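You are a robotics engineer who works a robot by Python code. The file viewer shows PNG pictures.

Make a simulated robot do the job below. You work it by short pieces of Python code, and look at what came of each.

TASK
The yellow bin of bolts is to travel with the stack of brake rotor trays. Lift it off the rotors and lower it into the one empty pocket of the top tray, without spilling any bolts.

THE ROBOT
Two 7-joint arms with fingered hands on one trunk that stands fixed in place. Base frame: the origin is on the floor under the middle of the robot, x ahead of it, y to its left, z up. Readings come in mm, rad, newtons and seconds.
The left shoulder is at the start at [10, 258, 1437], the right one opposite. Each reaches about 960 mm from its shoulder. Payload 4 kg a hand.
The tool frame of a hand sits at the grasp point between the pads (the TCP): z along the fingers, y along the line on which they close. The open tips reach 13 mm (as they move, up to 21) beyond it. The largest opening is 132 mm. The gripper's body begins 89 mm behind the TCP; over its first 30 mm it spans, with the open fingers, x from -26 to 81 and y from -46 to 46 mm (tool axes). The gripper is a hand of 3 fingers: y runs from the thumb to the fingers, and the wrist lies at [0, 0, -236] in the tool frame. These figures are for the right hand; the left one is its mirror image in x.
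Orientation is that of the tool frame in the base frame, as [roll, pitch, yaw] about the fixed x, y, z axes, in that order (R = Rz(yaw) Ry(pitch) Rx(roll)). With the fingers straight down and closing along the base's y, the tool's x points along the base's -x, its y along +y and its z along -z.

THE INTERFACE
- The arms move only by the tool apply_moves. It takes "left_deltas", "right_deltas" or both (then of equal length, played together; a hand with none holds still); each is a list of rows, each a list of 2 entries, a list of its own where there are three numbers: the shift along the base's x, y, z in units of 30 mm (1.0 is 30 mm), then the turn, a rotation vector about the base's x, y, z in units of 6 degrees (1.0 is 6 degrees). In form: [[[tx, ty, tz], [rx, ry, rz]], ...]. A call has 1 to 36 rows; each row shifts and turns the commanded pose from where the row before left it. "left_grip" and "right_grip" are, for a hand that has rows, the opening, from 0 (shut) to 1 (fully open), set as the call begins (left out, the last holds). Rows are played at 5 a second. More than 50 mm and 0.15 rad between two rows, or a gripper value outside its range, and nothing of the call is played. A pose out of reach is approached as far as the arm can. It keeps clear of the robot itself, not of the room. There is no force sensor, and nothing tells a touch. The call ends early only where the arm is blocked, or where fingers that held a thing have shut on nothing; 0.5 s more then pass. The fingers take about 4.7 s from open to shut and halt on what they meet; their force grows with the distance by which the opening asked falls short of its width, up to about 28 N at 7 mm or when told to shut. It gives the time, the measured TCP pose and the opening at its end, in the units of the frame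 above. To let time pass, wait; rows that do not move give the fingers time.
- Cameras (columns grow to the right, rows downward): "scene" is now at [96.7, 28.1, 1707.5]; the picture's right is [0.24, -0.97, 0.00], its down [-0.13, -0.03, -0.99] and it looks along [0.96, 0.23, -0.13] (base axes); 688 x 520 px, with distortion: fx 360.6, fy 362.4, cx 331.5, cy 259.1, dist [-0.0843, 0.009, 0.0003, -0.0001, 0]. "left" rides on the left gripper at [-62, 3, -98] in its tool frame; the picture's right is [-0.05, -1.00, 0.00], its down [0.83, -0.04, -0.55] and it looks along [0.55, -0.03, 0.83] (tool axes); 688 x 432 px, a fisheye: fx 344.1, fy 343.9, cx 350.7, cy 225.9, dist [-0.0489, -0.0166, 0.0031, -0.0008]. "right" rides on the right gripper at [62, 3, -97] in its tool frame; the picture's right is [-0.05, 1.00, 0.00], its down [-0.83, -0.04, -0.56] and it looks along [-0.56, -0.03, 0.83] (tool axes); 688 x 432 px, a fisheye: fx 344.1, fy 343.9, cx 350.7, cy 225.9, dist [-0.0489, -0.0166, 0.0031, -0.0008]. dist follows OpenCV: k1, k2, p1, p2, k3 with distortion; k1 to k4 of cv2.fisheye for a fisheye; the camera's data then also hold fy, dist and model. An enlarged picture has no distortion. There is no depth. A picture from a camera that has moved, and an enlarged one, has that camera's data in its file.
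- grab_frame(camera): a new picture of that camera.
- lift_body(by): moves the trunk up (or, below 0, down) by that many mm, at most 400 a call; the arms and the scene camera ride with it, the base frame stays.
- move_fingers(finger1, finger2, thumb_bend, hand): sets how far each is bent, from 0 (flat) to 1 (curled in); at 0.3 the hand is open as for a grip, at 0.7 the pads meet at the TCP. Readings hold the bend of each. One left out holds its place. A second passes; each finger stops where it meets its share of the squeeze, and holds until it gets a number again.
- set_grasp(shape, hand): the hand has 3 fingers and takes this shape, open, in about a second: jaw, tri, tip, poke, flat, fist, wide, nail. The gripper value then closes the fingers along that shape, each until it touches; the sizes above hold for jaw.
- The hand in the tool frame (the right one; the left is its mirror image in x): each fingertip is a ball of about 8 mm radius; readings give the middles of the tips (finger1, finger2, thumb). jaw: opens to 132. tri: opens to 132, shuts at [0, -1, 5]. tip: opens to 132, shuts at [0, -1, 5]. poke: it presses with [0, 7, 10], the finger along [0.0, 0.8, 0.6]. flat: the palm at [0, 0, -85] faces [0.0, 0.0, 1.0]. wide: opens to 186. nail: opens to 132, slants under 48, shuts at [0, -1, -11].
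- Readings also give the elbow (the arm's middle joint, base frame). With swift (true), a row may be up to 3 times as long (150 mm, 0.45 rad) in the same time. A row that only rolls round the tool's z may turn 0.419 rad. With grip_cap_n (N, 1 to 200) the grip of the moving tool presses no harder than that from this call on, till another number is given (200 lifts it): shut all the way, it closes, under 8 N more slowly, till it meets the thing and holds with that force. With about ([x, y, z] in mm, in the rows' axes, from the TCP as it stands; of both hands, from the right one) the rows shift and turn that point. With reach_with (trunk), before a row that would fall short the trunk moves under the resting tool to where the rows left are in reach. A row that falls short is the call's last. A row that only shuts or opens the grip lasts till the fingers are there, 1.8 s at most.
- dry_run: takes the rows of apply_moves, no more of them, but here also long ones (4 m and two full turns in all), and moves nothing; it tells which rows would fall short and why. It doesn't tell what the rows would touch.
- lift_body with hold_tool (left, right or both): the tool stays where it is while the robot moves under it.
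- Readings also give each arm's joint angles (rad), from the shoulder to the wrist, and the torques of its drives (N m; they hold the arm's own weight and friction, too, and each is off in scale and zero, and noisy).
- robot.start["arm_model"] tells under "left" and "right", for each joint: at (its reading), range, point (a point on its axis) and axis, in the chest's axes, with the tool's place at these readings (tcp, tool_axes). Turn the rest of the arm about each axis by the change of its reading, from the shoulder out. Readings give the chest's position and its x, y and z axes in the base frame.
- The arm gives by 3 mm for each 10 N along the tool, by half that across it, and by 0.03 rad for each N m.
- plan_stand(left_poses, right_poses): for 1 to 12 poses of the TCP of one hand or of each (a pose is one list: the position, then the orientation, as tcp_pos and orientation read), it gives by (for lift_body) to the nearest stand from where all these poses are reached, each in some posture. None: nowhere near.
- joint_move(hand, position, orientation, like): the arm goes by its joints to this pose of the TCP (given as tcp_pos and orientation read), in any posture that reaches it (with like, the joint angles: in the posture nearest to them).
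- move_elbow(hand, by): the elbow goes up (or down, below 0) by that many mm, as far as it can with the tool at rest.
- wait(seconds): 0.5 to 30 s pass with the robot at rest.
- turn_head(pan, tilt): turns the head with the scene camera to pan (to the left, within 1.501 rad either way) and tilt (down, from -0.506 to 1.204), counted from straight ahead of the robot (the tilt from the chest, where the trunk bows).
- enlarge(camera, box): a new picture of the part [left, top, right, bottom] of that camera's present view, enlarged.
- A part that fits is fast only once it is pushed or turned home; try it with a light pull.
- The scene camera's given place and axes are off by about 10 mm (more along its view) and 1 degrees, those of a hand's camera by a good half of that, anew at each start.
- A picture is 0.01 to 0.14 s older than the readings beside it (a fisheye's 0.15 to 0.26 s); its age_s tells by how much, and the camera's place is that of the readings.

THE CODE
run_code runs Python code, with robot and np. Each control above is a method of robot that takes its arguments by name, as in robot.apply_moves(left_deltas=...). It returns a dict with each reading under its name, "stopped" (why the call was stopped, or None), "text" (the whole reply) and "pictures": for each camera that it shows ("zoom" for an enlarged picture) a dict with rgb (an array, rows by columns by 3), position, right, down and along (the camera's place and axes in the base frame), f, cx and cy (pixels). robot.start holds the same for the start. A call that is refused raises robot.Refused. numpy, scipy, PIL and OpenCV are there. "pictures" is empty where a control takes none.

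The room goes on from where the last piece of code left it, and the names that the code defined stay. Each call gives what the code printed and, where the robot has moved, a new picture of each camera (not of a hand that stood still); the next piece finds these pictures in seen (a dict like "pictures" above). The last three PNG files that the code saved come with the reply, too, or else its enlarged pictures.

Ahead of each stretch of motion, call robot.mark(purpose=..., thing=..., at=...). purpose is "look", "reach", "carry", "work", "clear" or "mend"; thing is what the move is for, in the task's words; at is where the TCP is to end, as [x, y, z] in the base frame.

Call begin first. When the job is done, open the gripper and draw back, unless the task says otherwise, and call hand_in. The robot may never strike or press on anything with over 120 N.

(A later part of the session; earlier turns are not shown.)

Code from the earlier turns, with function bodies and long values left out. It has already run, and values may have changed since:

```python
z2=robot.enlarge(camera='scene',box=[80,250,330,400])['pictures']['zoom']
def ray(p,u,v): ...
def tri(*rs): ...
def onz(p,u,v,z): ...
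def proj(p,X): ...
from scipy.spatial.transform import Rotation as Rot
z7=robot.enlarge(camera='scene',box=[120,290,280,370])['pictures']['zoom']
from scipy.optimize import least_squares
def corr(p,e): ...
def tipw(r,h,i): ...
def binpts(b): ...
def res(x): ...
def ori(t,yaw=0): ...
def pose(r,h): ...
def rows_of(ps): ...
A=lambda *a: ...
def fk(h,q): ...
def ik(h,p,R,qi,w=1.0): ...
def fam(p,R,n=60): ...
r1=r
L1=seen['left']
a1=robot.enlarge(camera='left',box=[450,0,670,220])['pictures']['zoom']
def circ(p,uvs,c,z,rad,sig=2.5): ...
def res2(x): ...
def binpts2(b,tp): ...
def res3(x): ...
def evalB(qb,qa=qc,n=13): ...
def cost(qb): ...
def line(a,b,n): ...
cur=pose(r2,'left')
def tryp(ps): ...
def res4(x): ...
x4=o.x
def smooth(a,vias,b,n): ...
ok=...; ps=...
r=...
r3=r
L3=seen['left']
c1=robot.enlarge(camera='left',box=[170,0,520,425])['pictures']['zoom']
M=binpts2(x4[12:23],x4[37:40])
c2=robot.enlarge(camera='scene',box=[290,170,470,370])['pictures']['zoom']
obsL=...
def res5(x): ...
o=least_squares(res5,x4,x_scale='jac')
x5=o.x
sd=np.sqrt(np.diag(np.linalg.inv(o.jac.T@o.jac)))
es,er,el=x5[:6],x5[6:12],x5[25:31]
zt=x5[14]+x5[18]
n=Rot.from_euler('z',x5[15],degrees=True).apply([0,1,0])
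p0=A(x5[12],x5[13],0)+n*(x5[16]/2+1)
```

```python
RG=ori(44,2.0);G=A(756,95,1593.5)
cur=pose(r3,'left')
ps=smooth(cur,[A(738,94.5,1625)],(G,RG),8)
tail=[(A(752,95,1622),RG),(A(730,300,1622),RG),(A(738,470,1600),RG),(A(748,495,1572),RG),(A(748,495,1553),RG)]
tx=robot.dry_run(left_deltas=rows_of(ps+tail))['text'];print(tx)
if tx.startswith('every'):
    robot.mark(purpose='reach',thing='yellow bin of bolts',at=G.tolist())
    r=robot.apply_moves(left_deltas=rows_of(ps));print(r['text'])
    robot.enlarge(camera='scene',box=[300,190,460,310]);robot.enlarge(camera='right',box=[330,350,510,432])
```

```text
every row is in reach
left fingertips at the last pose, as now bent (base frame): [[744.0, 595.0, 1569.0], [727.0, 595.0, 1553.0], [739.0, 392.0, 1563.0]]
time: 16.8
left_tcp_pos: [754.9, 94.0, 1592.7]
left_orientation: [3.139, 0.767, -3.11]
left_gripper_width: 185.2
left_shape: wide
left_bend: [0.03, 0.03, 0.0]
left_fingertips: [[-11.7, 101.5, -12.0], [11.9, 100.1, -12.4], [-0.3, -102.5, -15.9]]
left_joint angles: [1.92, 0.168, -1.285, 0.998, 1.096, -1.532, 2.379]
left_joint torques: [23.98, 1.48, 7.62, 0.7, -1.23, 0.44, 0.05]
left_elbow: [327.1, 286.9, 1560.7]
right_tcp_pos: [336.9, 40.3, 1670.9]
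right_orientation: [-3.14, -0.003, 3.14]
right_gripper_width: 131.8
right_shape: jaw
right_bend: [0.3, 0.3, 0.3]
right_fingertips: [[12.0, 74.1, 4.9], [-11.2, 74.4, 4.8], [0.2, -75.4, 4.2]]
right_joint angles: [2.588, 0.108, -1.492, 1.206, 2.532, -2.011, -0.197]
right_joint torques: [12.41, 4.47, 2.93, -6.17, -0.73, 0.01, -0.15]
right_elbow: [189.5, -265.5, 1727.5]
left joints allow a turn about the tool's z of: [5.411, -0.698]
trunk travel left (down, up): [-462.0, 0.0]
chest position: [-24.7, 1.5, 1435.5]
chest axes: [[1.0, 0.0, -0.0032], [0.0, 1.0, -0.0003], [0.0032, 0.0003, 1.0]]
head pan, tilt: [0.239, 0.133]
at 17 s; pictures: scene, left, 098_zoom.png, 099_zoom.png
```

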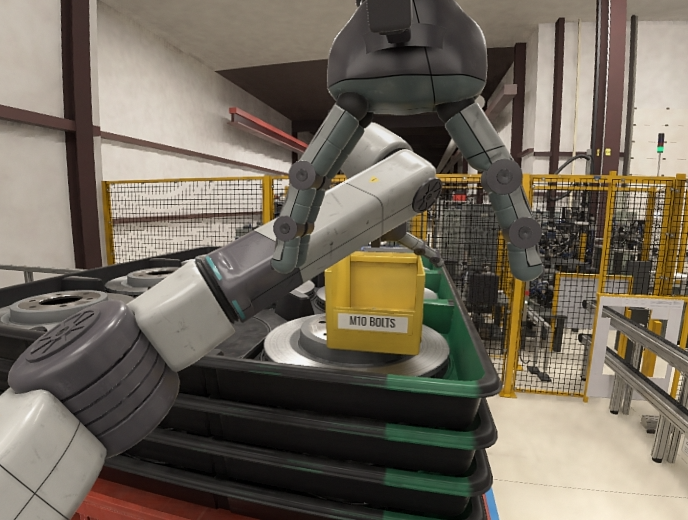

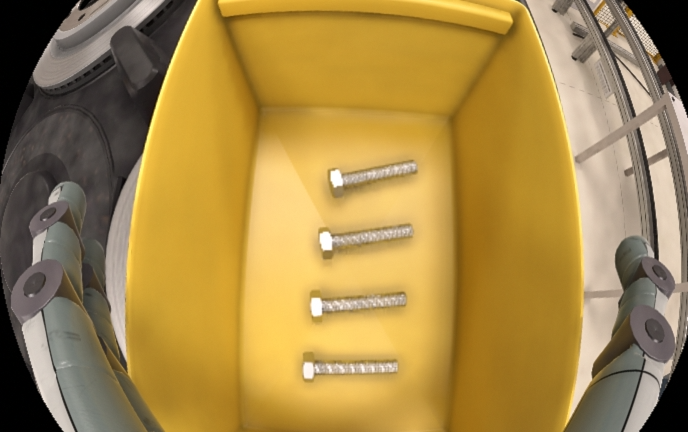

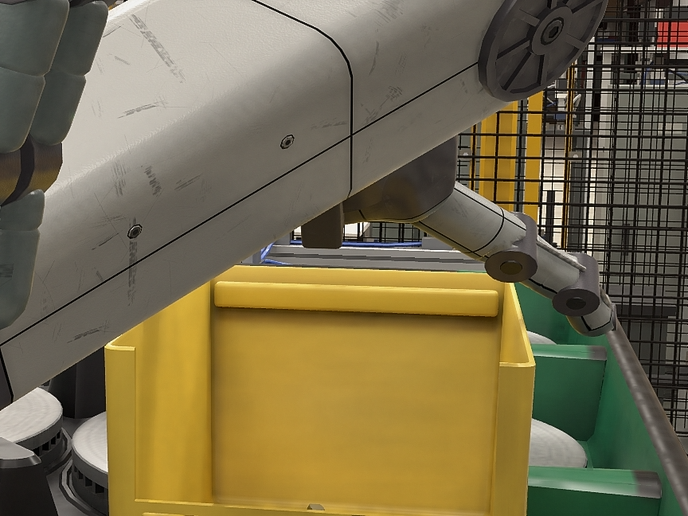

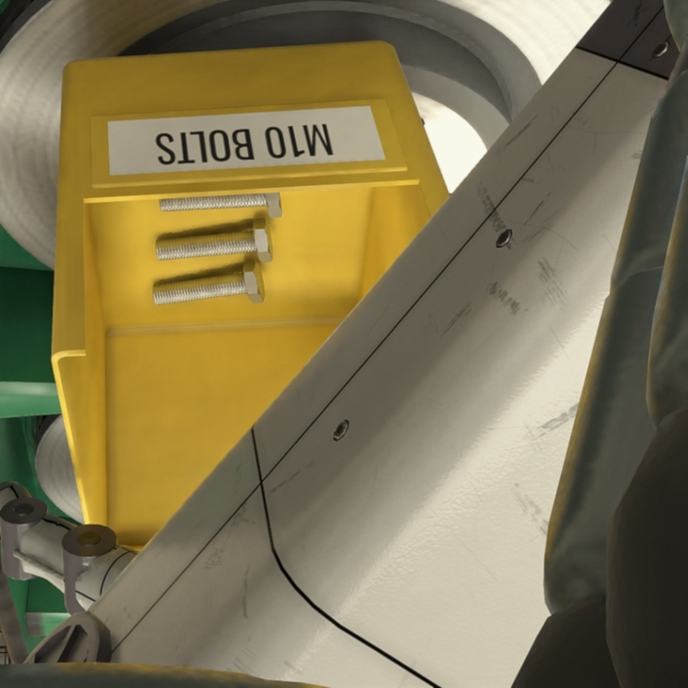

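```python
r4=r;L4=seen['left']
Z=[[0,0,0],[0,0,0]]
r=robot.apply_moves(left_deltas=[Z],left_grip=0.0);print(r['text'])
robot.enlarge(camera='scene',box=[380,215,460,275]);robot.enlarge(camera='left',box=[20,160,200,340]);robot.enlarge(camera='left',box=[520,190,680,350])
```

```text
time: 18.9
left_tcp_pos: [753.6, 92.9, 1593.7]
left_orientation: [-3.139, 0.765, -3.111]
left_gripper_width: 156.5
left_shape: wide
left_bend: [0.22, 0.19, 0.22]
left_fingertips: [[-12.4, 82.0, -0.6], [12.9, 86.2, -4.3], [-0.4, -80.2, 0.6]]
left_joint angles: [1.923, 0.164, -1.283, 0.991, 1.098, -1.532, 2.374]
left_joint torques: [21.62, 2.4, 5.61, -0.87, -0.95, -0.37, -0.02]
left_elbow: [326.0, 283.7, 1564.3]
right_tcp_pos: [338.2, 38.3, 1672.5]
right_orientation: [-3.141, -0.003, 3.14]
right_gripper_width: 131.8
right_shape: jaw
right_bend: [0.3, 0.3, 0.3]
right_fingertips: [[12.0, 74.1, 4.9], [-11.2, 74.4, 4.8], [0.2, -75.4, 4.2]]
right_joint angles: [2.587, 0.108, -1.494, 1.206, 2.531, -2.011, -0.199]
right_joint torques: [12.03, 4.05, 3.06, -6.7, -0.83, -0.05, -0.21]
right_elbow: [189.5, -265.5, 1727.5]
left joints allow a turn about the tool's z of: [5.411, -0.698]
trunk travel left (down, up): [-462.0, 0.0]
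chest position: [-26.3, -0.7, 1436.5]
chest axes: [[1.0, -0.0001, -0.0024], [0.0001, 1.0, 0.0003], [0.0024, -0.0003, 1.0]]
head pan, tilt: [0.239, 0.133]
at 19 s; pictures: scene, left, 102_zoom.png, 103_zoom.png, 104_zoom.png
```

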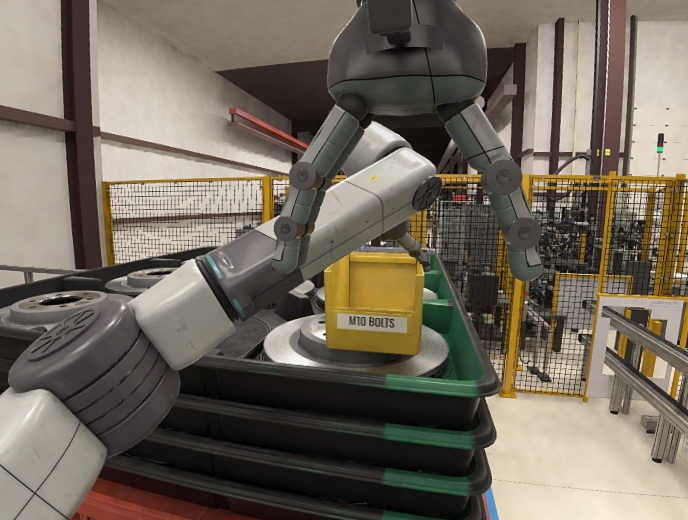

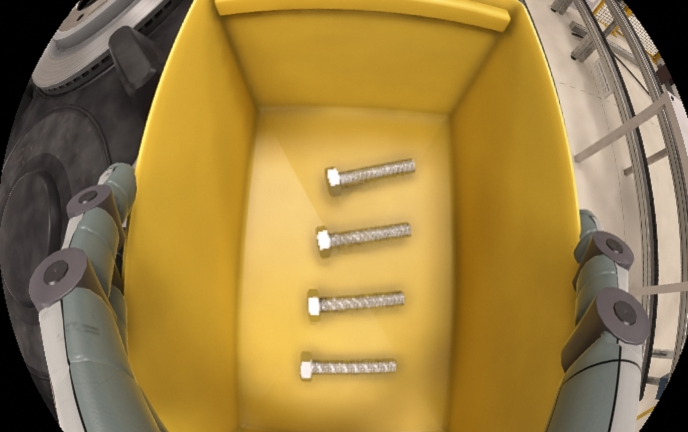

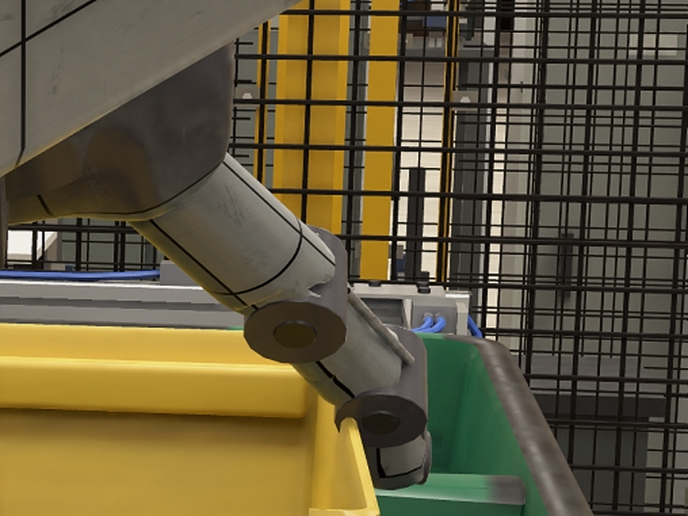

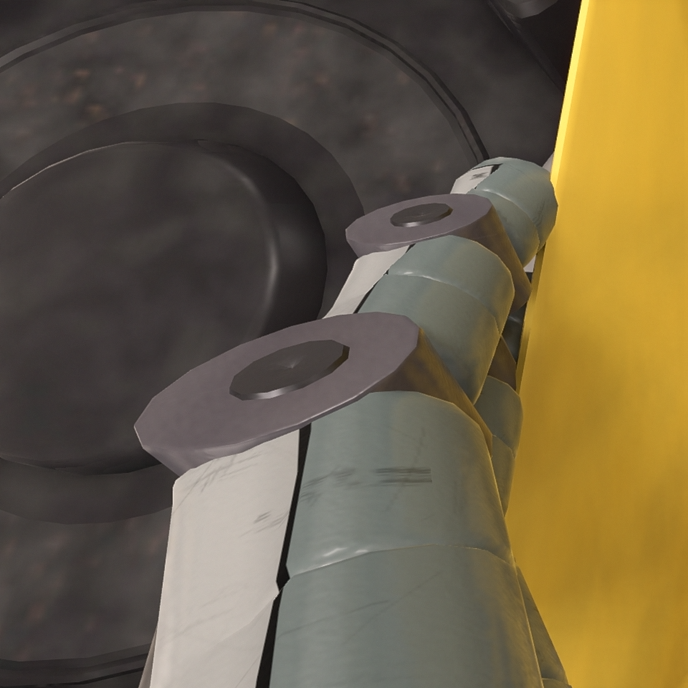

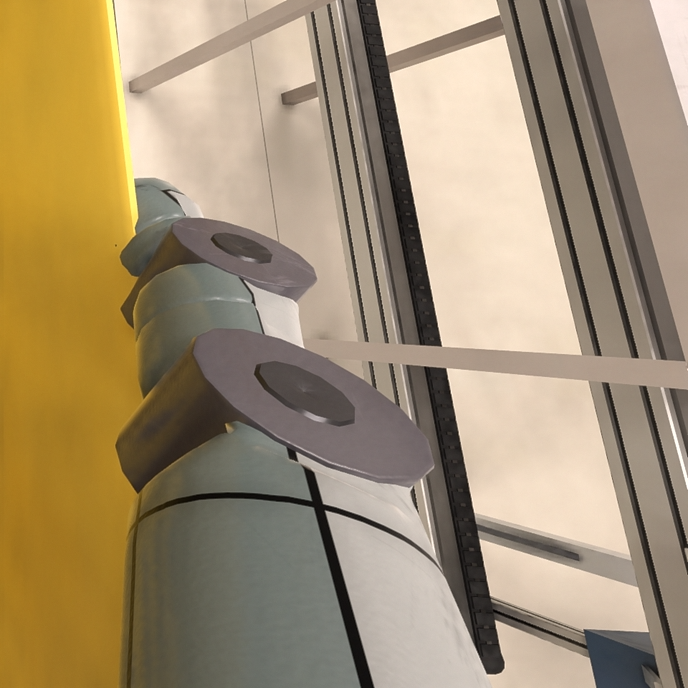

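```python
r5=r;L5=seen['left'];S5=seen['scene']
T=A(750,95,1622)
ps=smooth((A(754.9,94,1592.7),RG),[],(T,RG),8)
robot.mark(purpose='carry',thing='yellow bin of bolts',at=T.tolist())
r=robot.apply_moves(left_deltas=rows_of(ps));print(r['text'])
d1=robot.enlarge(camera='scene',box=[290,215,470,370])['pictures']['zoom']
```

```text
time: 20.8
left_tcp_pos: [750.6, 96.8, 1622.1]
left_orientation: [-3.141, 0.765, -3.11]
left_gripper_width: 58.7
left_shape: wide
left_bend: [0.51, 0.46, 0.59]
left_fingertips: [[-12.4, 37.1, 7.6], [12.2, 46.3, 11.6], [1.0, -28.7, 6.6]]
left_joint angles: [1.969, 0.122, -1.265, 0.908, 1.108, -1.553, 2.33]
left_joint torques: [23.76, 1.2, 6.39, 0.55, -1.0, 0.31, 0.04]
left_elbow: [319.7, 271.3, 1576.9]
right_tcp_pos: [337.8, 39.2, 1670.9]
right_orientation: [-3.14, -0.003, 3.14]
right_gripper_width: 131.8
right_shape: jaw
right_bend: [0.3, 0.3, 0.3]
right_fingertips: [[12.0, 74.1, 4.9], [-11.2, 74.4, 4.8], [0.2, -75.4, 4.2]]
right_joint angles: [2.588, 0.108, -1.492, 1.206, 2.532, -2.011, -0.197]
right_joint torques: [12.73, 4.79, 3.21, -6.58, -0.7, -0.04, -0.15]
right_elbow: [189.5, -265.5, 1727.5]
left joints allow a turn about the tool's z of: [5.236, -0.698]
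trunk travel left (down, up): [-461.0, 0.0]
chest position: [-24.5, 0.9, 1435.3]
chest axes: [[1.0, 0.0001, -0.0032], [-0.0001, 1.0, -0.0005], [0.0032, 0.0005, 1.0]]
head pan, tilt: [0.239, 0.133]
stopped in row 8 (left hand): the held thing left the tool; the commanded pose is now the measured one
at 22 s; pictures: scene, left, 107_zoom.png
```

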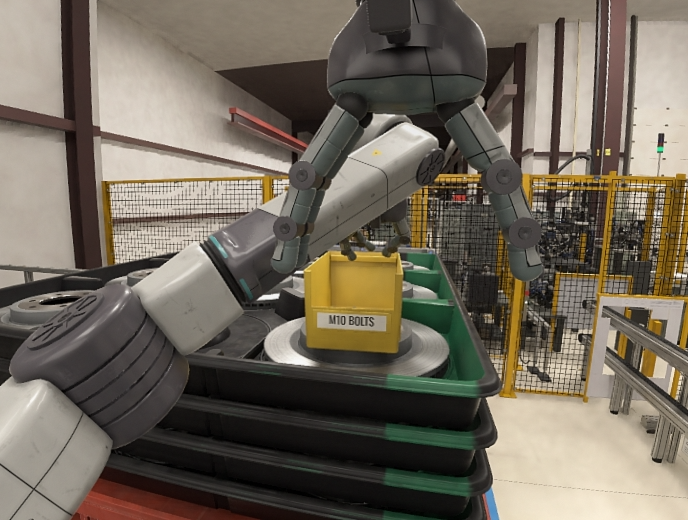

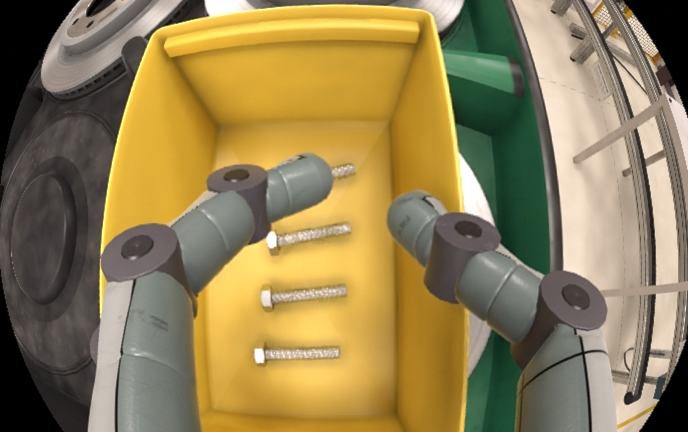

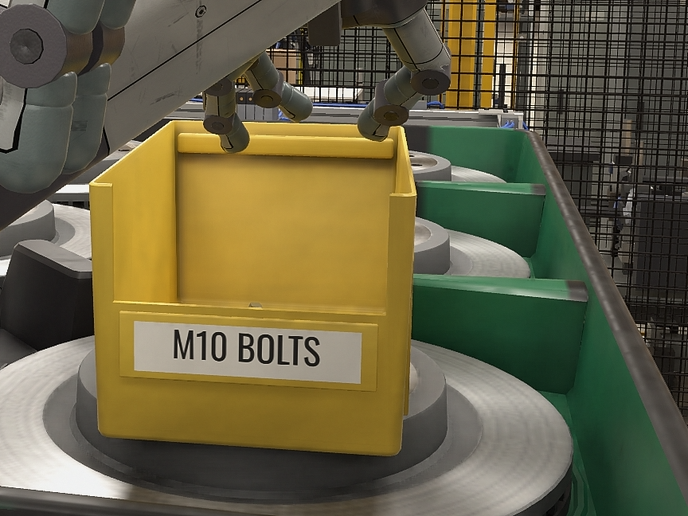

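```python
r6=r
g=robot.grab_frame(camera='left');print(g['text'])
L6=g['pictures']['left']
e1=robot.enlarge(camera='left',box=[90,0,520,430])['pictures']['zoom']
e2=robot.enlarge(camera='scene',box=[325,195,425,270])['pictures']['zoom']
e3=robot.enlarge(camera='right',box=[340,300,540,432])['pictures']['zoom']
for i in range(3): print(proj(corr(e2,es),tipw(r6,'left',i)),proj(corr(e1,el),tipw(r6,'left',i)))
```

```text
taken
[233.82 358.69] [354.54 326.74]
[191.01 438.09] [341.9  380.54]
[477.63 402.56] [544.65 371.49]
at 23 s; pictures: 110_zoom.png, 111_zoom.png, 112_zoom.png
```

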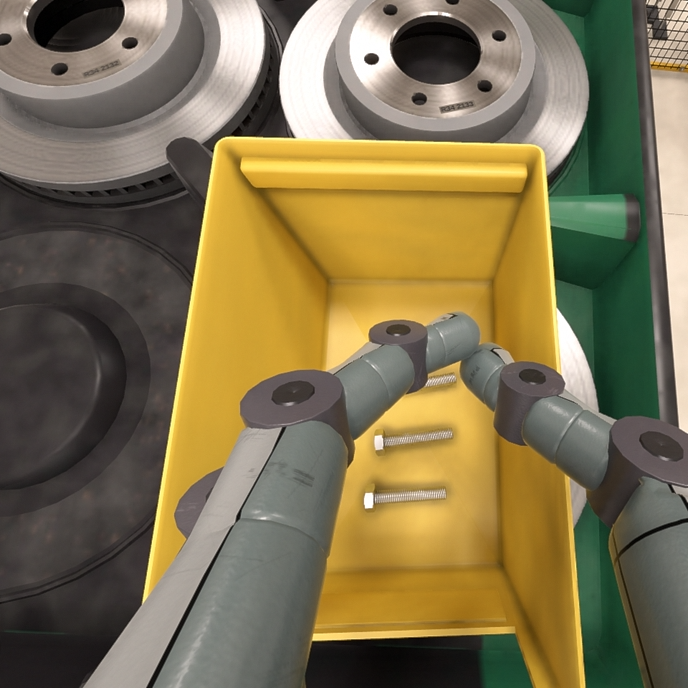

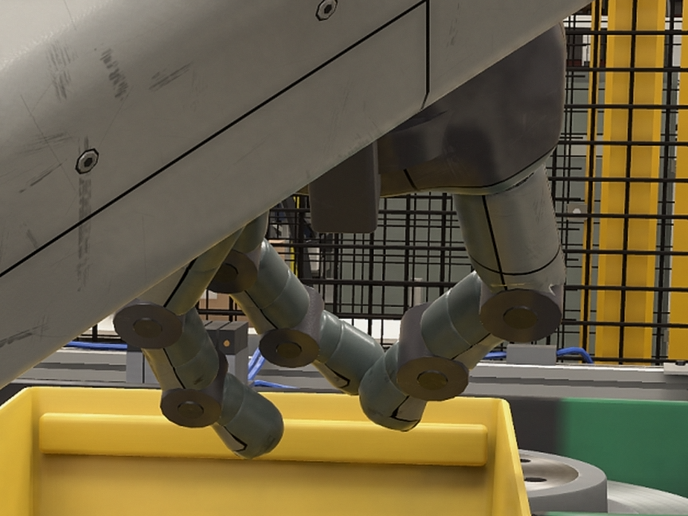

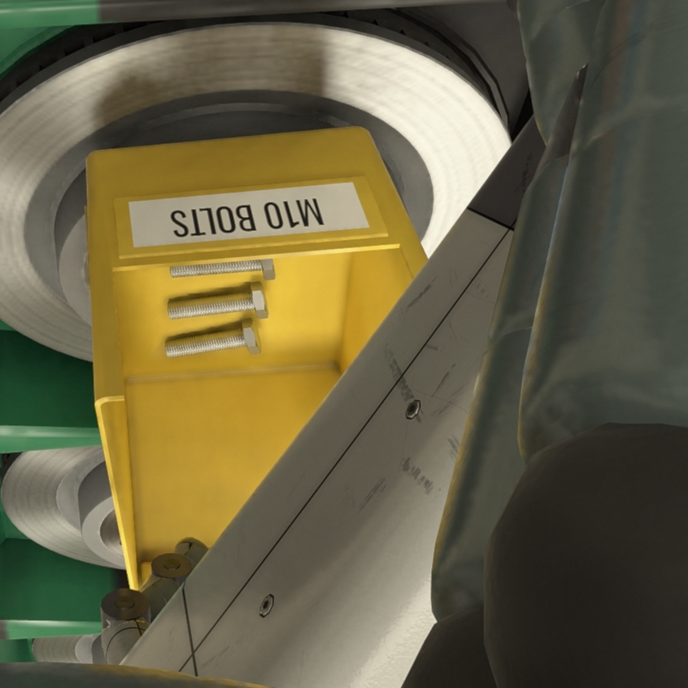

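```python
def fitbin(obs,b0,free6=False):
    def f(v):
        b=x5[12:23].copy();b[:4]=0;M=binpts2(b,x5[37:40])
        R=Rot.from_euler('xyz',[v[4],v[5],v[3]],degrees=True) if free6 else Rot.from_euler('z',v[3],degrees=True)
        return np.concatenate([proj(p,v[:3]+R.apply(M[k]))-uv for p,k,uv in obs])
    o=least_squares(f,b0);return o.x,o.fun
E1,D1,E3=corr(e1,el),corr(d1,es),corr(e3,er)
obs=[(E1,'BLt',(217,137)),(E1,'BRt',(545,145)),(E1,'lipR',(515,633)),(D1,'FLt',(89,183)),(D1,'FRt',(417,195)),(D1,'BLt',(171,121)),(D1,'BRt',(403,127)),(D1,'FLb',(99,436)),(D1,'FRb',(401,456)),(E3,'FRt',(94,398)),(E3,'FRb',(87,151)),(E3,'FLb',(366,126))]
v,f=fitbin(obs,A(747,125,1479,0));print(v,f)
print([onz(E1,*uv,zt) for uv in ((217,137),(545,145),(144,600),(583,680))])
cur=pose(r6,'left');qc=np.array(r6['left_joint angles'])
for t in (28,32,34,36,38,40):
    R_=ori(t,v[3])
    ps=[cur,(A(750,v[1],1630),R_),(A(757,v[1],1582),R_),(A(750,v[1],1612),R_),(A(728,300,1612),R_),(A(738,470,1590),R_),(A(750,495,1565),R_),(A(750,495,1544),R_)]
    print(t,robot.dry_run(left_deltas=rows_of(ps))['text'].split('\n')[0],[round(float(ik('left',p-A(3,2,-2),R,qc)[0][3]),2) for p,R in ps[1:]])
```

```text
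[ 744.28  131.06 1478.7     4.57] [ 0.6   0.74 -2.07  0.14 -1.07  0.94  0.49  0.3  -1.03 -0.68  1.89 -0.36
  0.03 -0.61  0.94 -0.02 -2.28  0.26 -0.49  1.16 -0.69  0.05 -1.97  0.08]
[array([ 854.95,  214.45, 1603.7 ]), array([ 866.57,   65.48, 1603.7 ]), array([ 669.24,  198.92, 1603.7 ]), array([ 653.12,   49.5 , 1603.7 ])]
28 left hand would fall short: row 1, 2, 3, 4, 5, 6, 7 (row 1: the arm is stretched; short by 18.0 mm and 0.14 rad; no clear posture reaches the last pose from here; it does with the tool turned by [0.349, -0.349, 0.175] rad about the base axes; with reach_with the robot looks for a place from which the rows are in reach) [0.35, 0.35, 0.35, 0.62, 0.35, 0.35, 0.35]
32 left hand would fall short: row 1, 3, 6 (row 1: the arm is stretched; short by 12.0 mm and 0.07 rad; another posture of the arm reaches the last pose; with reach_with the robot looks for a place from which the rows are in reach) [0.35, 0.46, 0.35, 0.85, 0.36, 0.35, 0.52]
34 left hand would fall short: row 1 (row 1: the arm is stretched; short by 8.0 mm and 0.035 rad; another posture of the arm reaches the last pose; with reach_with the robot looks for a place from which the rows are in reach) [0.35, 0.65, 0.4, 0.93, 0.62, 0.47, 0.68]
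36 every row is in reach [0.35, 0.77, 0.63, 1.0, 0.75, 0.66, 0.79]
38 every row is in reach [0.6, 0.86, 0.75, 1.07, 0.84, 0.78, 0.88]
40 every row is in reach [0.73, 0.93, 0.84, 1.13, 0.92, 0.87, 0.95]
at 23 s; pictures: scene, left
```

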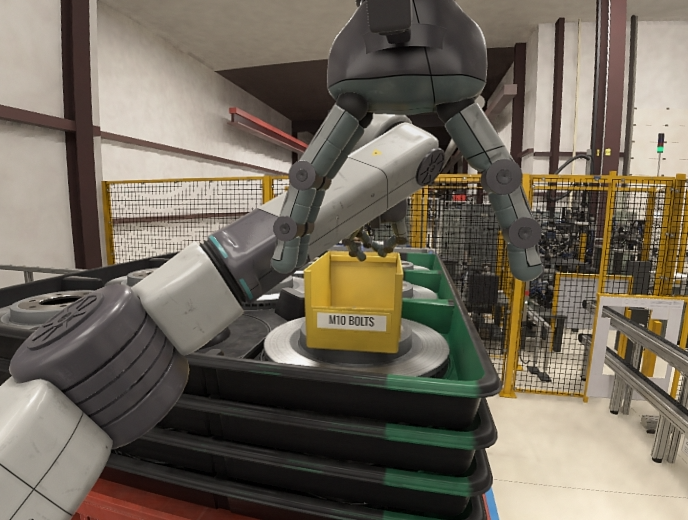

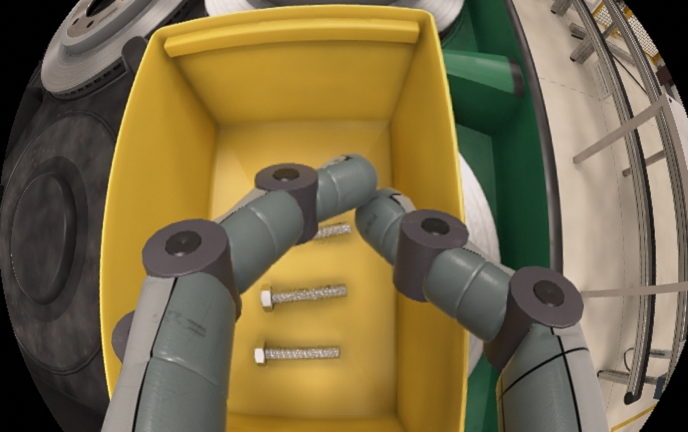

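```python
RG=ori(35,4.5);G=A(757,132.3,1583)
p1=smooth(cur,[A(740,112,1634)],(A(730,130,1637),ori(38,4.5)),19)
p2=smooth(p1[-1],[],(G,RG),10)
ps=p1+p2[1:]
tail=[(A(750,132,1612),RG),(A(728,300,1612),RG),(A(738,470,1590),RG),(A(752,495,1565),RG),(A(752,495,1544),RG)]
tx=robot.dry_run(left_deltas=rows_of(ps+tail))['text'];print(tx)
if tx.startswith('every'):
    robot.mark(purpose='mend',thing='yellow bin of bolts',at=G.tolist())
    r=robot.apply_moves(left_deltas=rows_of(ps),left_grip=1.0);print(r['text'])
    f1=robot.enlarge(camera='scene',box=[290,215,470,370])['pictures']['zoom']
```

```text
every row is in reach
left fingertips at the last pose, as now bent (base frame): [[763.0, 500.0, 1546.0], [742.0, 523.0, 1533.0], [754.0, 489.0, 1540.0]]
time: 29.3
left_tcp_pos: [755.1, 130.0, 1582.5]
left_orientation: [3.142, 0.613, -3.062]
left_gripper_width: 185.7
left_shape: wide
left_bend: [0.02, 0.01, 0.0]
left_fingertips: [[-12.0, 101.8, -12.8], [11.4, 102.6, -13.4], [-0.4, -102.1, -16.3]]
left_joint angles: [1.946, 0.087, -1.237, 0.749, 1.145, -1.627, 2.25]
left_joint torques: [24.04, 0.39, 4.98, 1.21, -0.71, 0.3, 0.01]
left_elbow: [320.6, 257.0, 1568.6]
right_tcp_pos: [337.3, 38.6, 1671.8]
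right_orientation: [-3.14, -0.003, 3.14]
right_gripper_width: 131.8
right_shape: jaw
right_bend: [0.3, 0.3, 0.3]
right_fingertips: [[12.0, 74.1, 4.9], [-11.2, 74.4, 4.8], [0.2, -75.4, 4.2]]
right_joint angles: [2.588, 0.11, -1.492, 1.208, 2.532, -2.011, -0.197]
right_joint torques: [11.98, 4.71, 2.99, -6.73, -0.84, -0.05, -0.17]
right_elbow: [189.5, -265.5, 1727.5]
left joints allow a turn about the tool's z of: [5.236, -0.873]
trunk travel left (down, up): [-461.0, 0.0]
chest position: [-24.9, 0.7, 1435.3]
chest axes: [[1.0, 0.0, -0.0029], [0.0, 1.0, -0.0004], [0.0029, 0.0004, 1.0]]
head pan, tilt: [0.239, 0.133]
at 29 s; pictures: scene, left, 122_zoom.png
```

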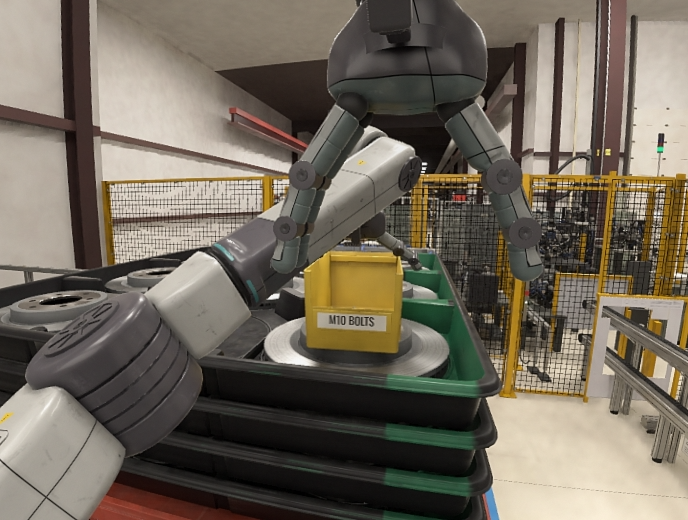

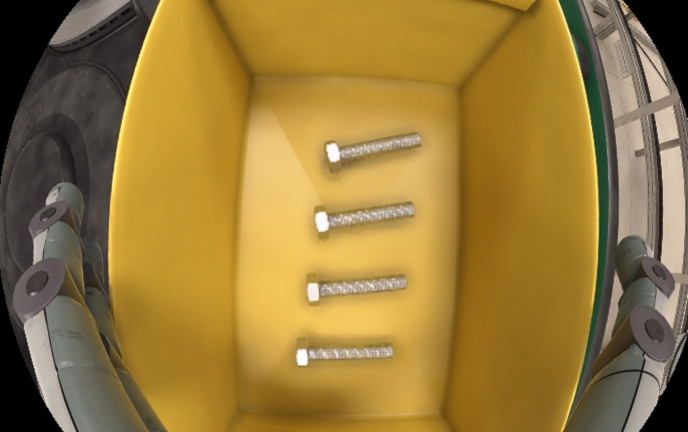

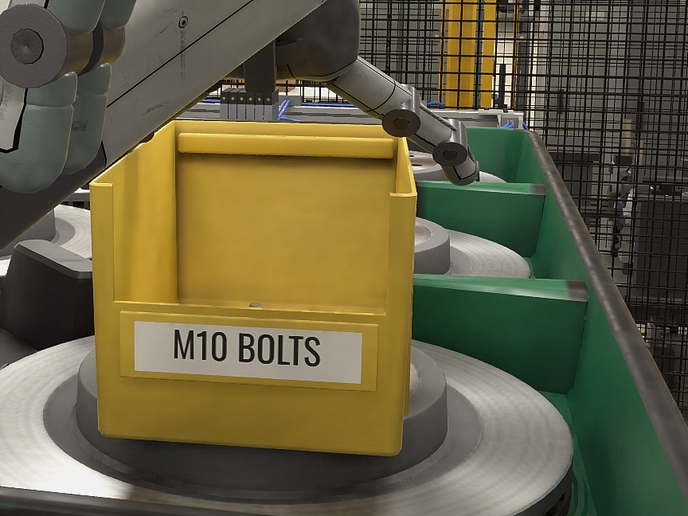

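```python
r7=r;L7=seen['left']
rows=[[[1.3/30,0.8/30,0.2/30],[0,0,0]]]*3+[Z]*19
r=robot.apply_moves(left_deltas=rows,left_grip=0.0);print(r['text'])
robot.enlarge(camera='scene',box=[290,215,470,370]);robot.enlarge(camera='left',box=[20,140,200,320]);robot.enlarge(camera='left',box=[520,170,680,330])
```

```text
time: 33.8
left_tcp_pos: [759.1, 132.4, 1585.2]
left_orientation: [-3.138, 0.612, -3.059]
left_gripper_width: 165.8
left_shape: wide
left_bend: [0.21, 0.06, 0.08]
left_fingertips: [[-12.0, 84.3, -2.2], [12.3, 98.4, -10.6], [0.5, -90.6, -5.2]]
left_joint angles: [1.958, 0.058, -1.241, 0.679, 1.15, -1.613, 2.217]
left_joint torques: [22.44, 2.38, 3.93, 0.59, -1.06, 0.13, -0.07]
left_elbow: [322.9, 246.7, 1573.8]
right_tcp_pos: [337.2, 38.1, 1671.8]
right_orientation: [-3.14, -0.003, 3.14]
right_gripper_width: 131.8
right_shape: jaw
right_bend: [0.3, 0.3, 0.3]
right_fingertips: [[12.0, 74.1, 4.9], [-11.2, 74.4, 4.8], [0.2, -75.4, 4.2]]
right_joint angles: [2.587, 0.108, -1.492, 1.206, 2.531, -2.012, -0.199]
right_joint torques: [12.21, 4.33, 2.93, -6.46, -0.76, -0.03, -0.18]
right_elbow: [188.6, -266.5, 1727.1]
left joints allow a turn about the tool's z of: [5.236, -0.873]
trunk travel left (down, up): [-461.0, 0.0]
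chest position: [-26.2, 0.1, 1435.8]
chest axes: [[1.0, 0.0, -0.0024], [0.0, 1.0, 0.0], [0.0024, 0.0, 1.0]]
head pan, tilt: [0.239, 0.133]
at 34 s; pictures: scene, left, 125_zoom.png, 126_zoom.png, 127_zoom.png
```

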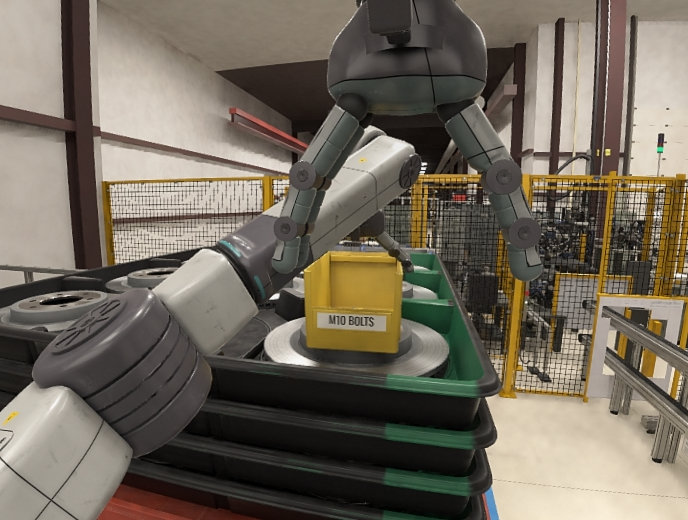

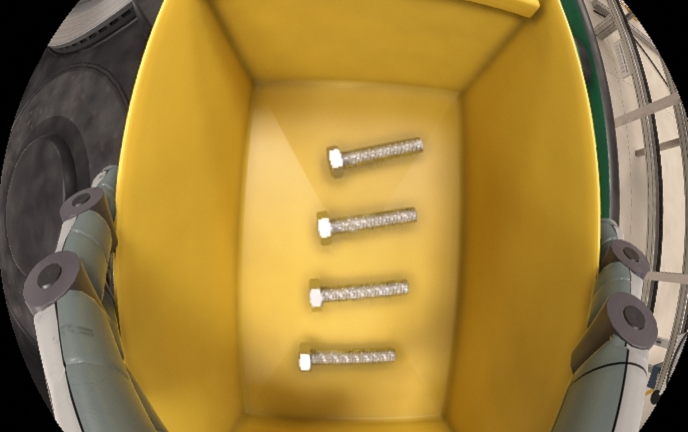

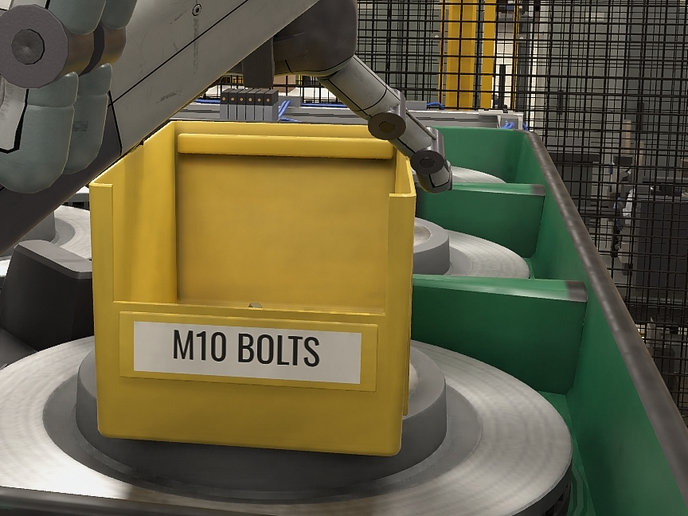

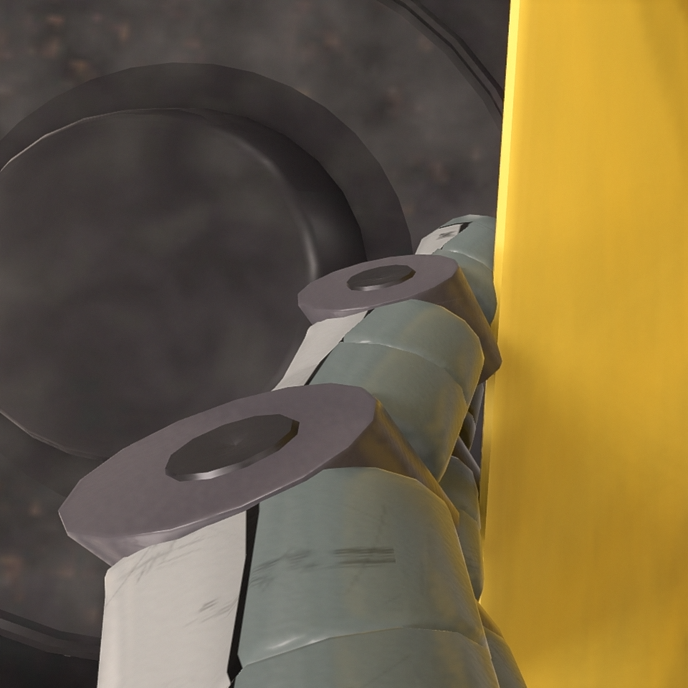

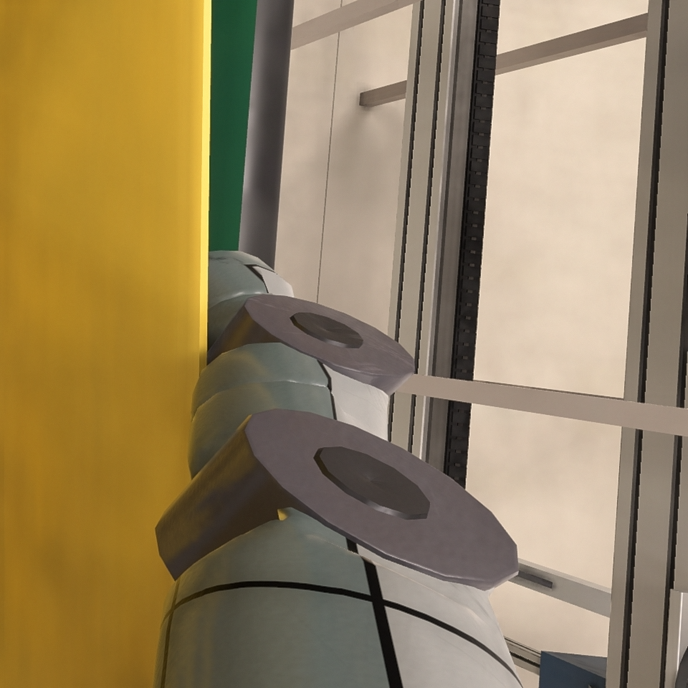

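```python
r8=r;L8=seen['left']
robot.mark(purpose='carry',thing='yellow bin of bolts',at=[759,132,1591])
r=robot.apply_moves(left_deltas=[[[0,0,1.0/30],[0,0,0]]]*8);print(r['text'])
g1=robot.enlarge(camera='scene',box=[290,215,470,370])['pictures']['zoom']
```

```text
time: 36.6
left_tcp_pos: [760.6, 132.1, 1592.1]
left_orientation: [3.141, 0.611, -3.062]
left_gripper_width: 152.9
left_shape: wide
left_bend: [0.23, 0.17, 0.18]
left_fingertips: [[-11.7, 81.7, 0.6], [11.7, 88.7, -2.7], [0.5, -83.4, -2.3]]
left_joint angles: [1.977, 0.033, -1.243, 0.632, 1.15, -1.613, 2.196]
left_joint torques: [22.42, 1.64, 4.17, 1.7, -0.49, -0.42, -0.03]
left_elbow: [319.2, 240.6, 1581.5]
right_tcp_pos: [339.7, 39.1, 1671.4]
right_orientation: [-3.141, -0.003, 3.14]
right_gripper_width: 131.8
right_shape: jaw
right_bend: [0.3, 0.3, 0.3]
right_fingertips: [[12.0, 74.1, 4.9], [-11.2, 74.4, 4.8], [0.2, -75.4, 4.2]]
right_joint angles: [2.588, 0.11, -1.492, 1.208, 2.532, -2.011, -0.197]
right_joint torques: [12.01, 4.32, 2.94, -6.44, -0.79, -0.03, -0.2]
right_elbow: [188.0, -263.9, 1728.7]
left joints allow a turn about the tool's z of: [5.236, -0.873]
trunk travel left (down, up): [-461.0, 0.0]
chest position: [-25.2, -0.7, 1435.4]
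chest axes: [[1.0, -0.0001, -0.0031], [0.0001, 1.0, 0.0], [0.0031, 0.0, 1.0]]
head pan, tilt: [0.239, 0.133]
at 37 s; pictures: scene, left, 130_zoom.png
```

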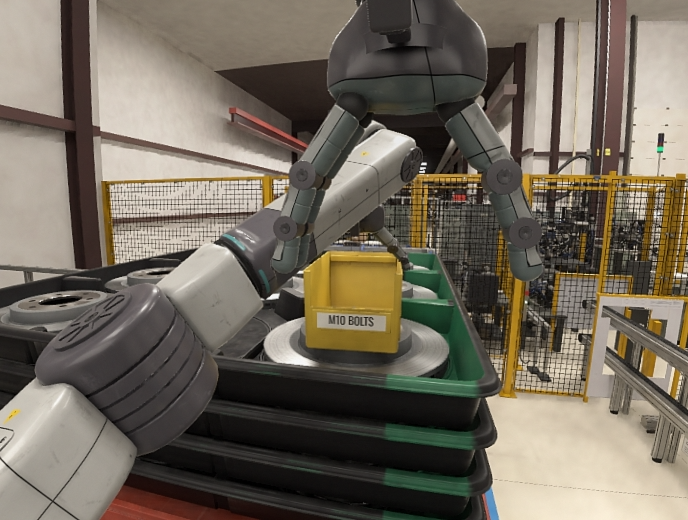

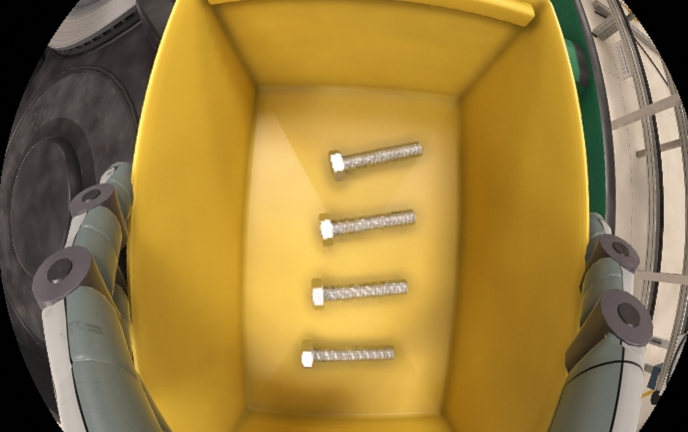

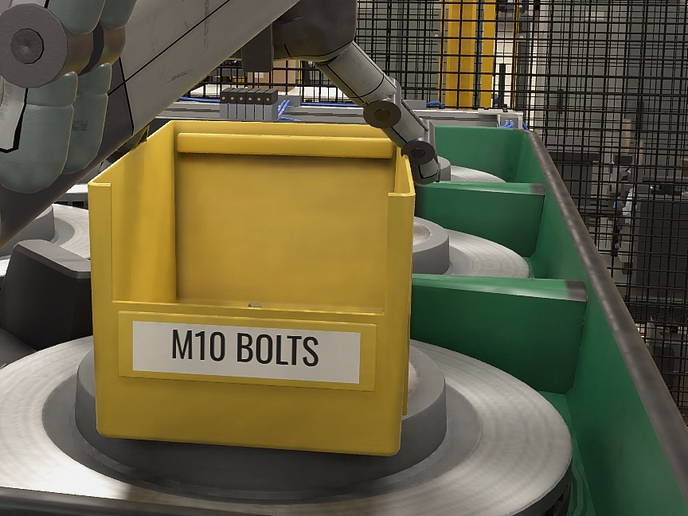

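```python
r9=r;L9=seen['left']
def rimw(p,row=120):
    a=p['rgb'][row-1:row+2].astype(float).mean(0);yv=(a[:,0]+a[:,1])/2-a[:,2]
    m=(yv>55)&(a[:,0]>a[:,1]);idx=np.where(m[60:640])[0]+60
    i,j=idx[0],idx[-1]
    return i-(yv[i]-55)/(yv[i]-yv[i-1]), j+(yv[j]-55)/(yv[j]-yv[j+1])
def depth(p,r):
    q=corr(p,el);out=[]
    for row in (60,100,140):
        u0,u1=rimw(p,row);a,b=onz(q,u0,row,zt),onz(q,u1,row,zt)
        h=(q['position'][2]-zt)*148.5/np.linalg.norm(a-b);out.append(q['position'][2]-h)
    return np.array(out),np.array(out)-r['left_tcp_pos'][2]
print(depth(L7,r7),depth(L8,r8),depth(L9,r9),sep='\n')
robot.mark(purpose='carry',thing='yellow bin of bolts',at=[760,132,1595])
r=robot.apply_moves(left_deltas=[[[0,0,0.6/30],[0,0,0]]]*5)
print({k:r[k] for k in ('time','left_tcp_pos','left_gripper_width','left_bend','left_fingertips','left_joint torques','stopped')})
L10=robot.grab_frame(camera='left')['pictures']['left'];print(depth(L10,r))
g2=robot.enlarge(camera='scene',box=[290,215,470,370])['pictures']['zoom']
```

```text
(array([1602.28, 1602.38, 1602.28]), array([19.78, 19.88, 19.78]))
(array([1603.71, 1603.7 , 1603.64]), array([18.51, 18.5 , 18.44]))
(array([1603.47, 1603.42, 1603.36]), array([11.37, 11.32, 11.26]))
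{'time': 38.1, 'left_tcp_pos': [760.9, 132.1, 1592.4], 'left_gripper_width': 155.5, 'left_bend': [0.24, 0.21, 0.12], 'left_fingertips': [[-12.1, 80.7, 1.3], [11.5, 84.5, -2.0], [-0.1, -82.5, -1.4]], 'left_joint torques': [26.25, 1.72, 4.68, 1.72, -1.34, 0.66, 0.04], 'stopped': None}
(array([1604.33, 1604.33, 1604.17]), array([11.93, 11.93, 11.77]))
at 38 s; pictures: scene, 134_zoom.png
```

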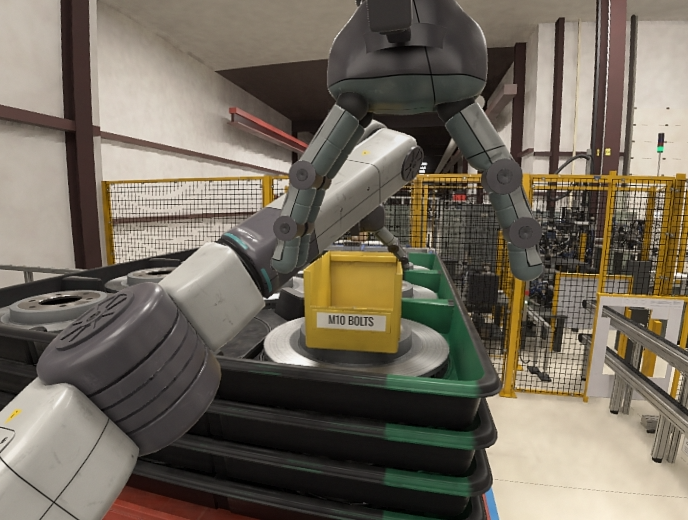

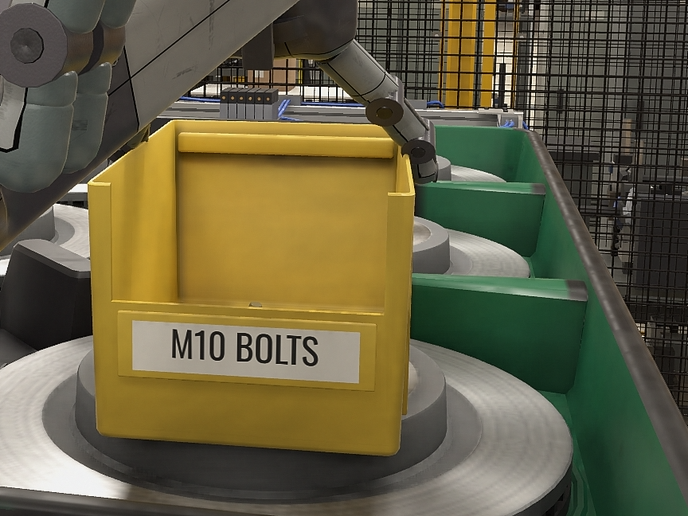

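```python
r10=r
def show(r): print({k:r[k] for k in ('time','left_tcp_pos','left_orientation','left_gripper_width','left_bend','left_fingertips','left_joint torques','stopped')})
robot.mark(purpose='carry',thing='yellow bin of bolts',at=[758,132,1601])
r=robot.apply_moves(left_deltas=[[[-0.25*a/30,0,a/30],[0,0,0]] for a in (0.6,0.8,1,1.2,1.4,1.4,1,0.6)]);show(r)
L11=robot.grab_frame(camera='left')['pictures']['left'];print(depth(L11,r))
g3=robot.enlarge(camera='scene',box=[290,215,470,370])['pictures']['zoom']
robot.enlarge(camera='left',box=[20,140,200,320]);robot.enlarge(camera='left',box=[520,170,680,330])
L12=robot.grab_frame(camera='left')['pictures']['left'];print(depth(L12,r))
```

```text
{'time': 40.8, 'left_tcp_pos': [759.2, 134.3, 1600.9], 'left_orientation': [3.139, 0.611, -3.062], 'left_gripper_width': 152.6, 'left_bend': [0.24, 0.23, 0.11], 'left_fingertips': [[-12.2, 80.5, 2.0], [12.6, 82.0, -0.4], [0.0, -82.5, -1.9]], 'left_joint torques': [27.99, 1.42, 4.43, 1.96, -1.61, 0.94, 0.03], 'stopped': None}
(array([1616.66, 1615.6 , 1614.47]), array([15.76, 14.7 , 13.57]))
(array([1616.57, 1615.53, 1614.38]), array([15.67, 14.63, 13.48]))
at 41 s; pictures: scene, left, 138_zoom.png, 139_zoom.png, 140_zoom.png
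```

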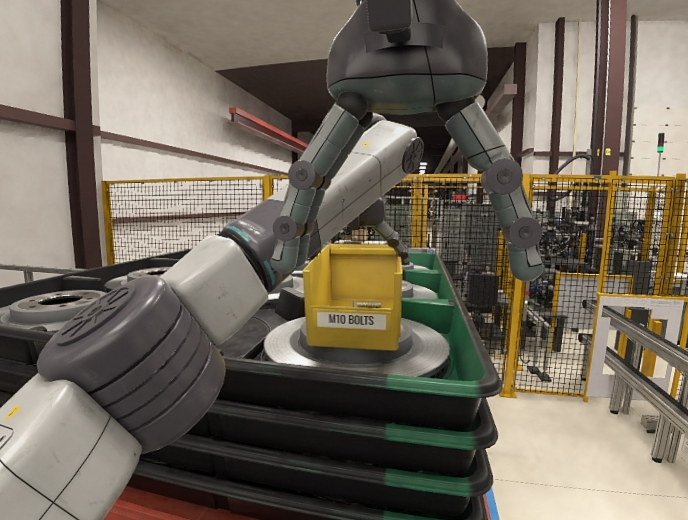

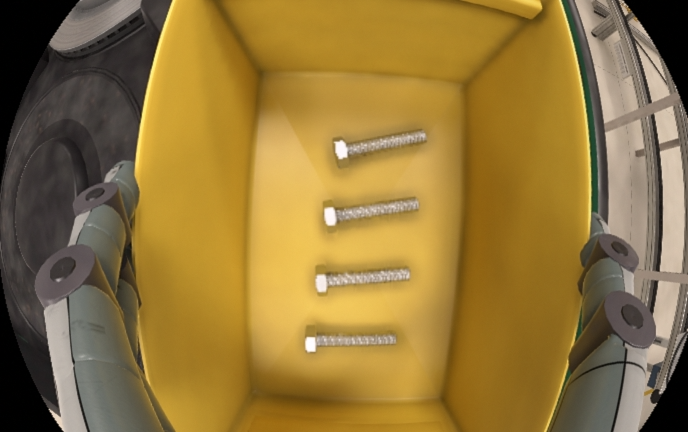

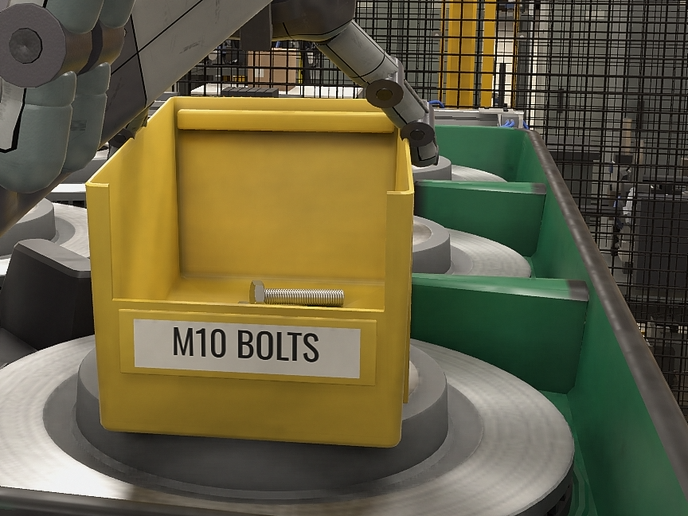

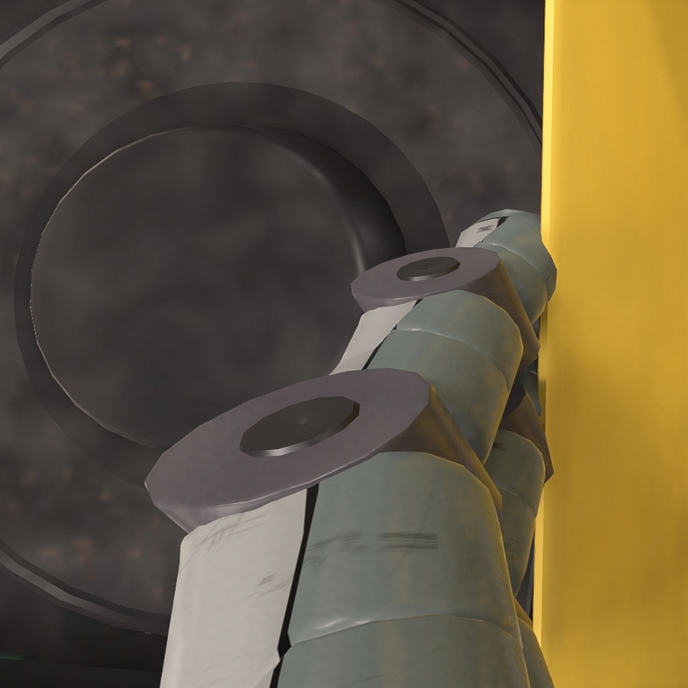

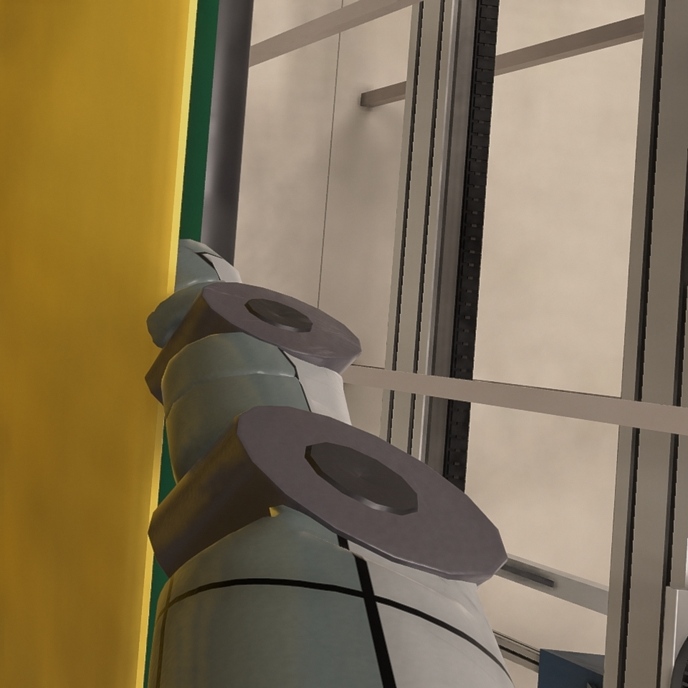

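```python
r11=r
h1=robot.enlarge(camera='left',box=[130,0,600,432])['pictures']['zoom']
h2=robot.enlarge(camera='right',box=[340,300,540,432])['pictures']['zoom']
h3=robot.enlarge(camera='scene',box=[295,320,415,370])['pictures']['zoom']
G3=corr(g3,es)
obs=[(G3,'FLt',(85,183)),(G3,'FRt',(414,192)),(G3,'BLt',(170,96)),(G3,'FLb',(101,430)),(G3,'FRb',(400,447)),(G3,'lTL',(133,319)),(G3,'lTR',(360,328)),(G3,'lBL',(135,367)),(G3,'lBR',(360,378))]
v,f=fitbin(obs,A(747,131,1487,4,0,-4),True);print(v,f)
L13=robot.grab_frame(camera='left')['pictures']['left'];print(depth(L13,r))
```

```text
[ 749.7   132.01 1487.74    4.53   -0.54   -3.9 ] [-0.46  0.33 -0.79 -0.53 -0.05 -0.05  0.54  0.   -1.88  0.4   0.28 -0.8
  1.76  0.04 -0.23  0.18  0.85  0.44]
(array([1616.64, 1615.59, 1614.45]), array([15.74, 14.69, 13.55]))
at 41 s; pictures: 143_zoom.png, 144_zoom.png, 145_zoom.png
```

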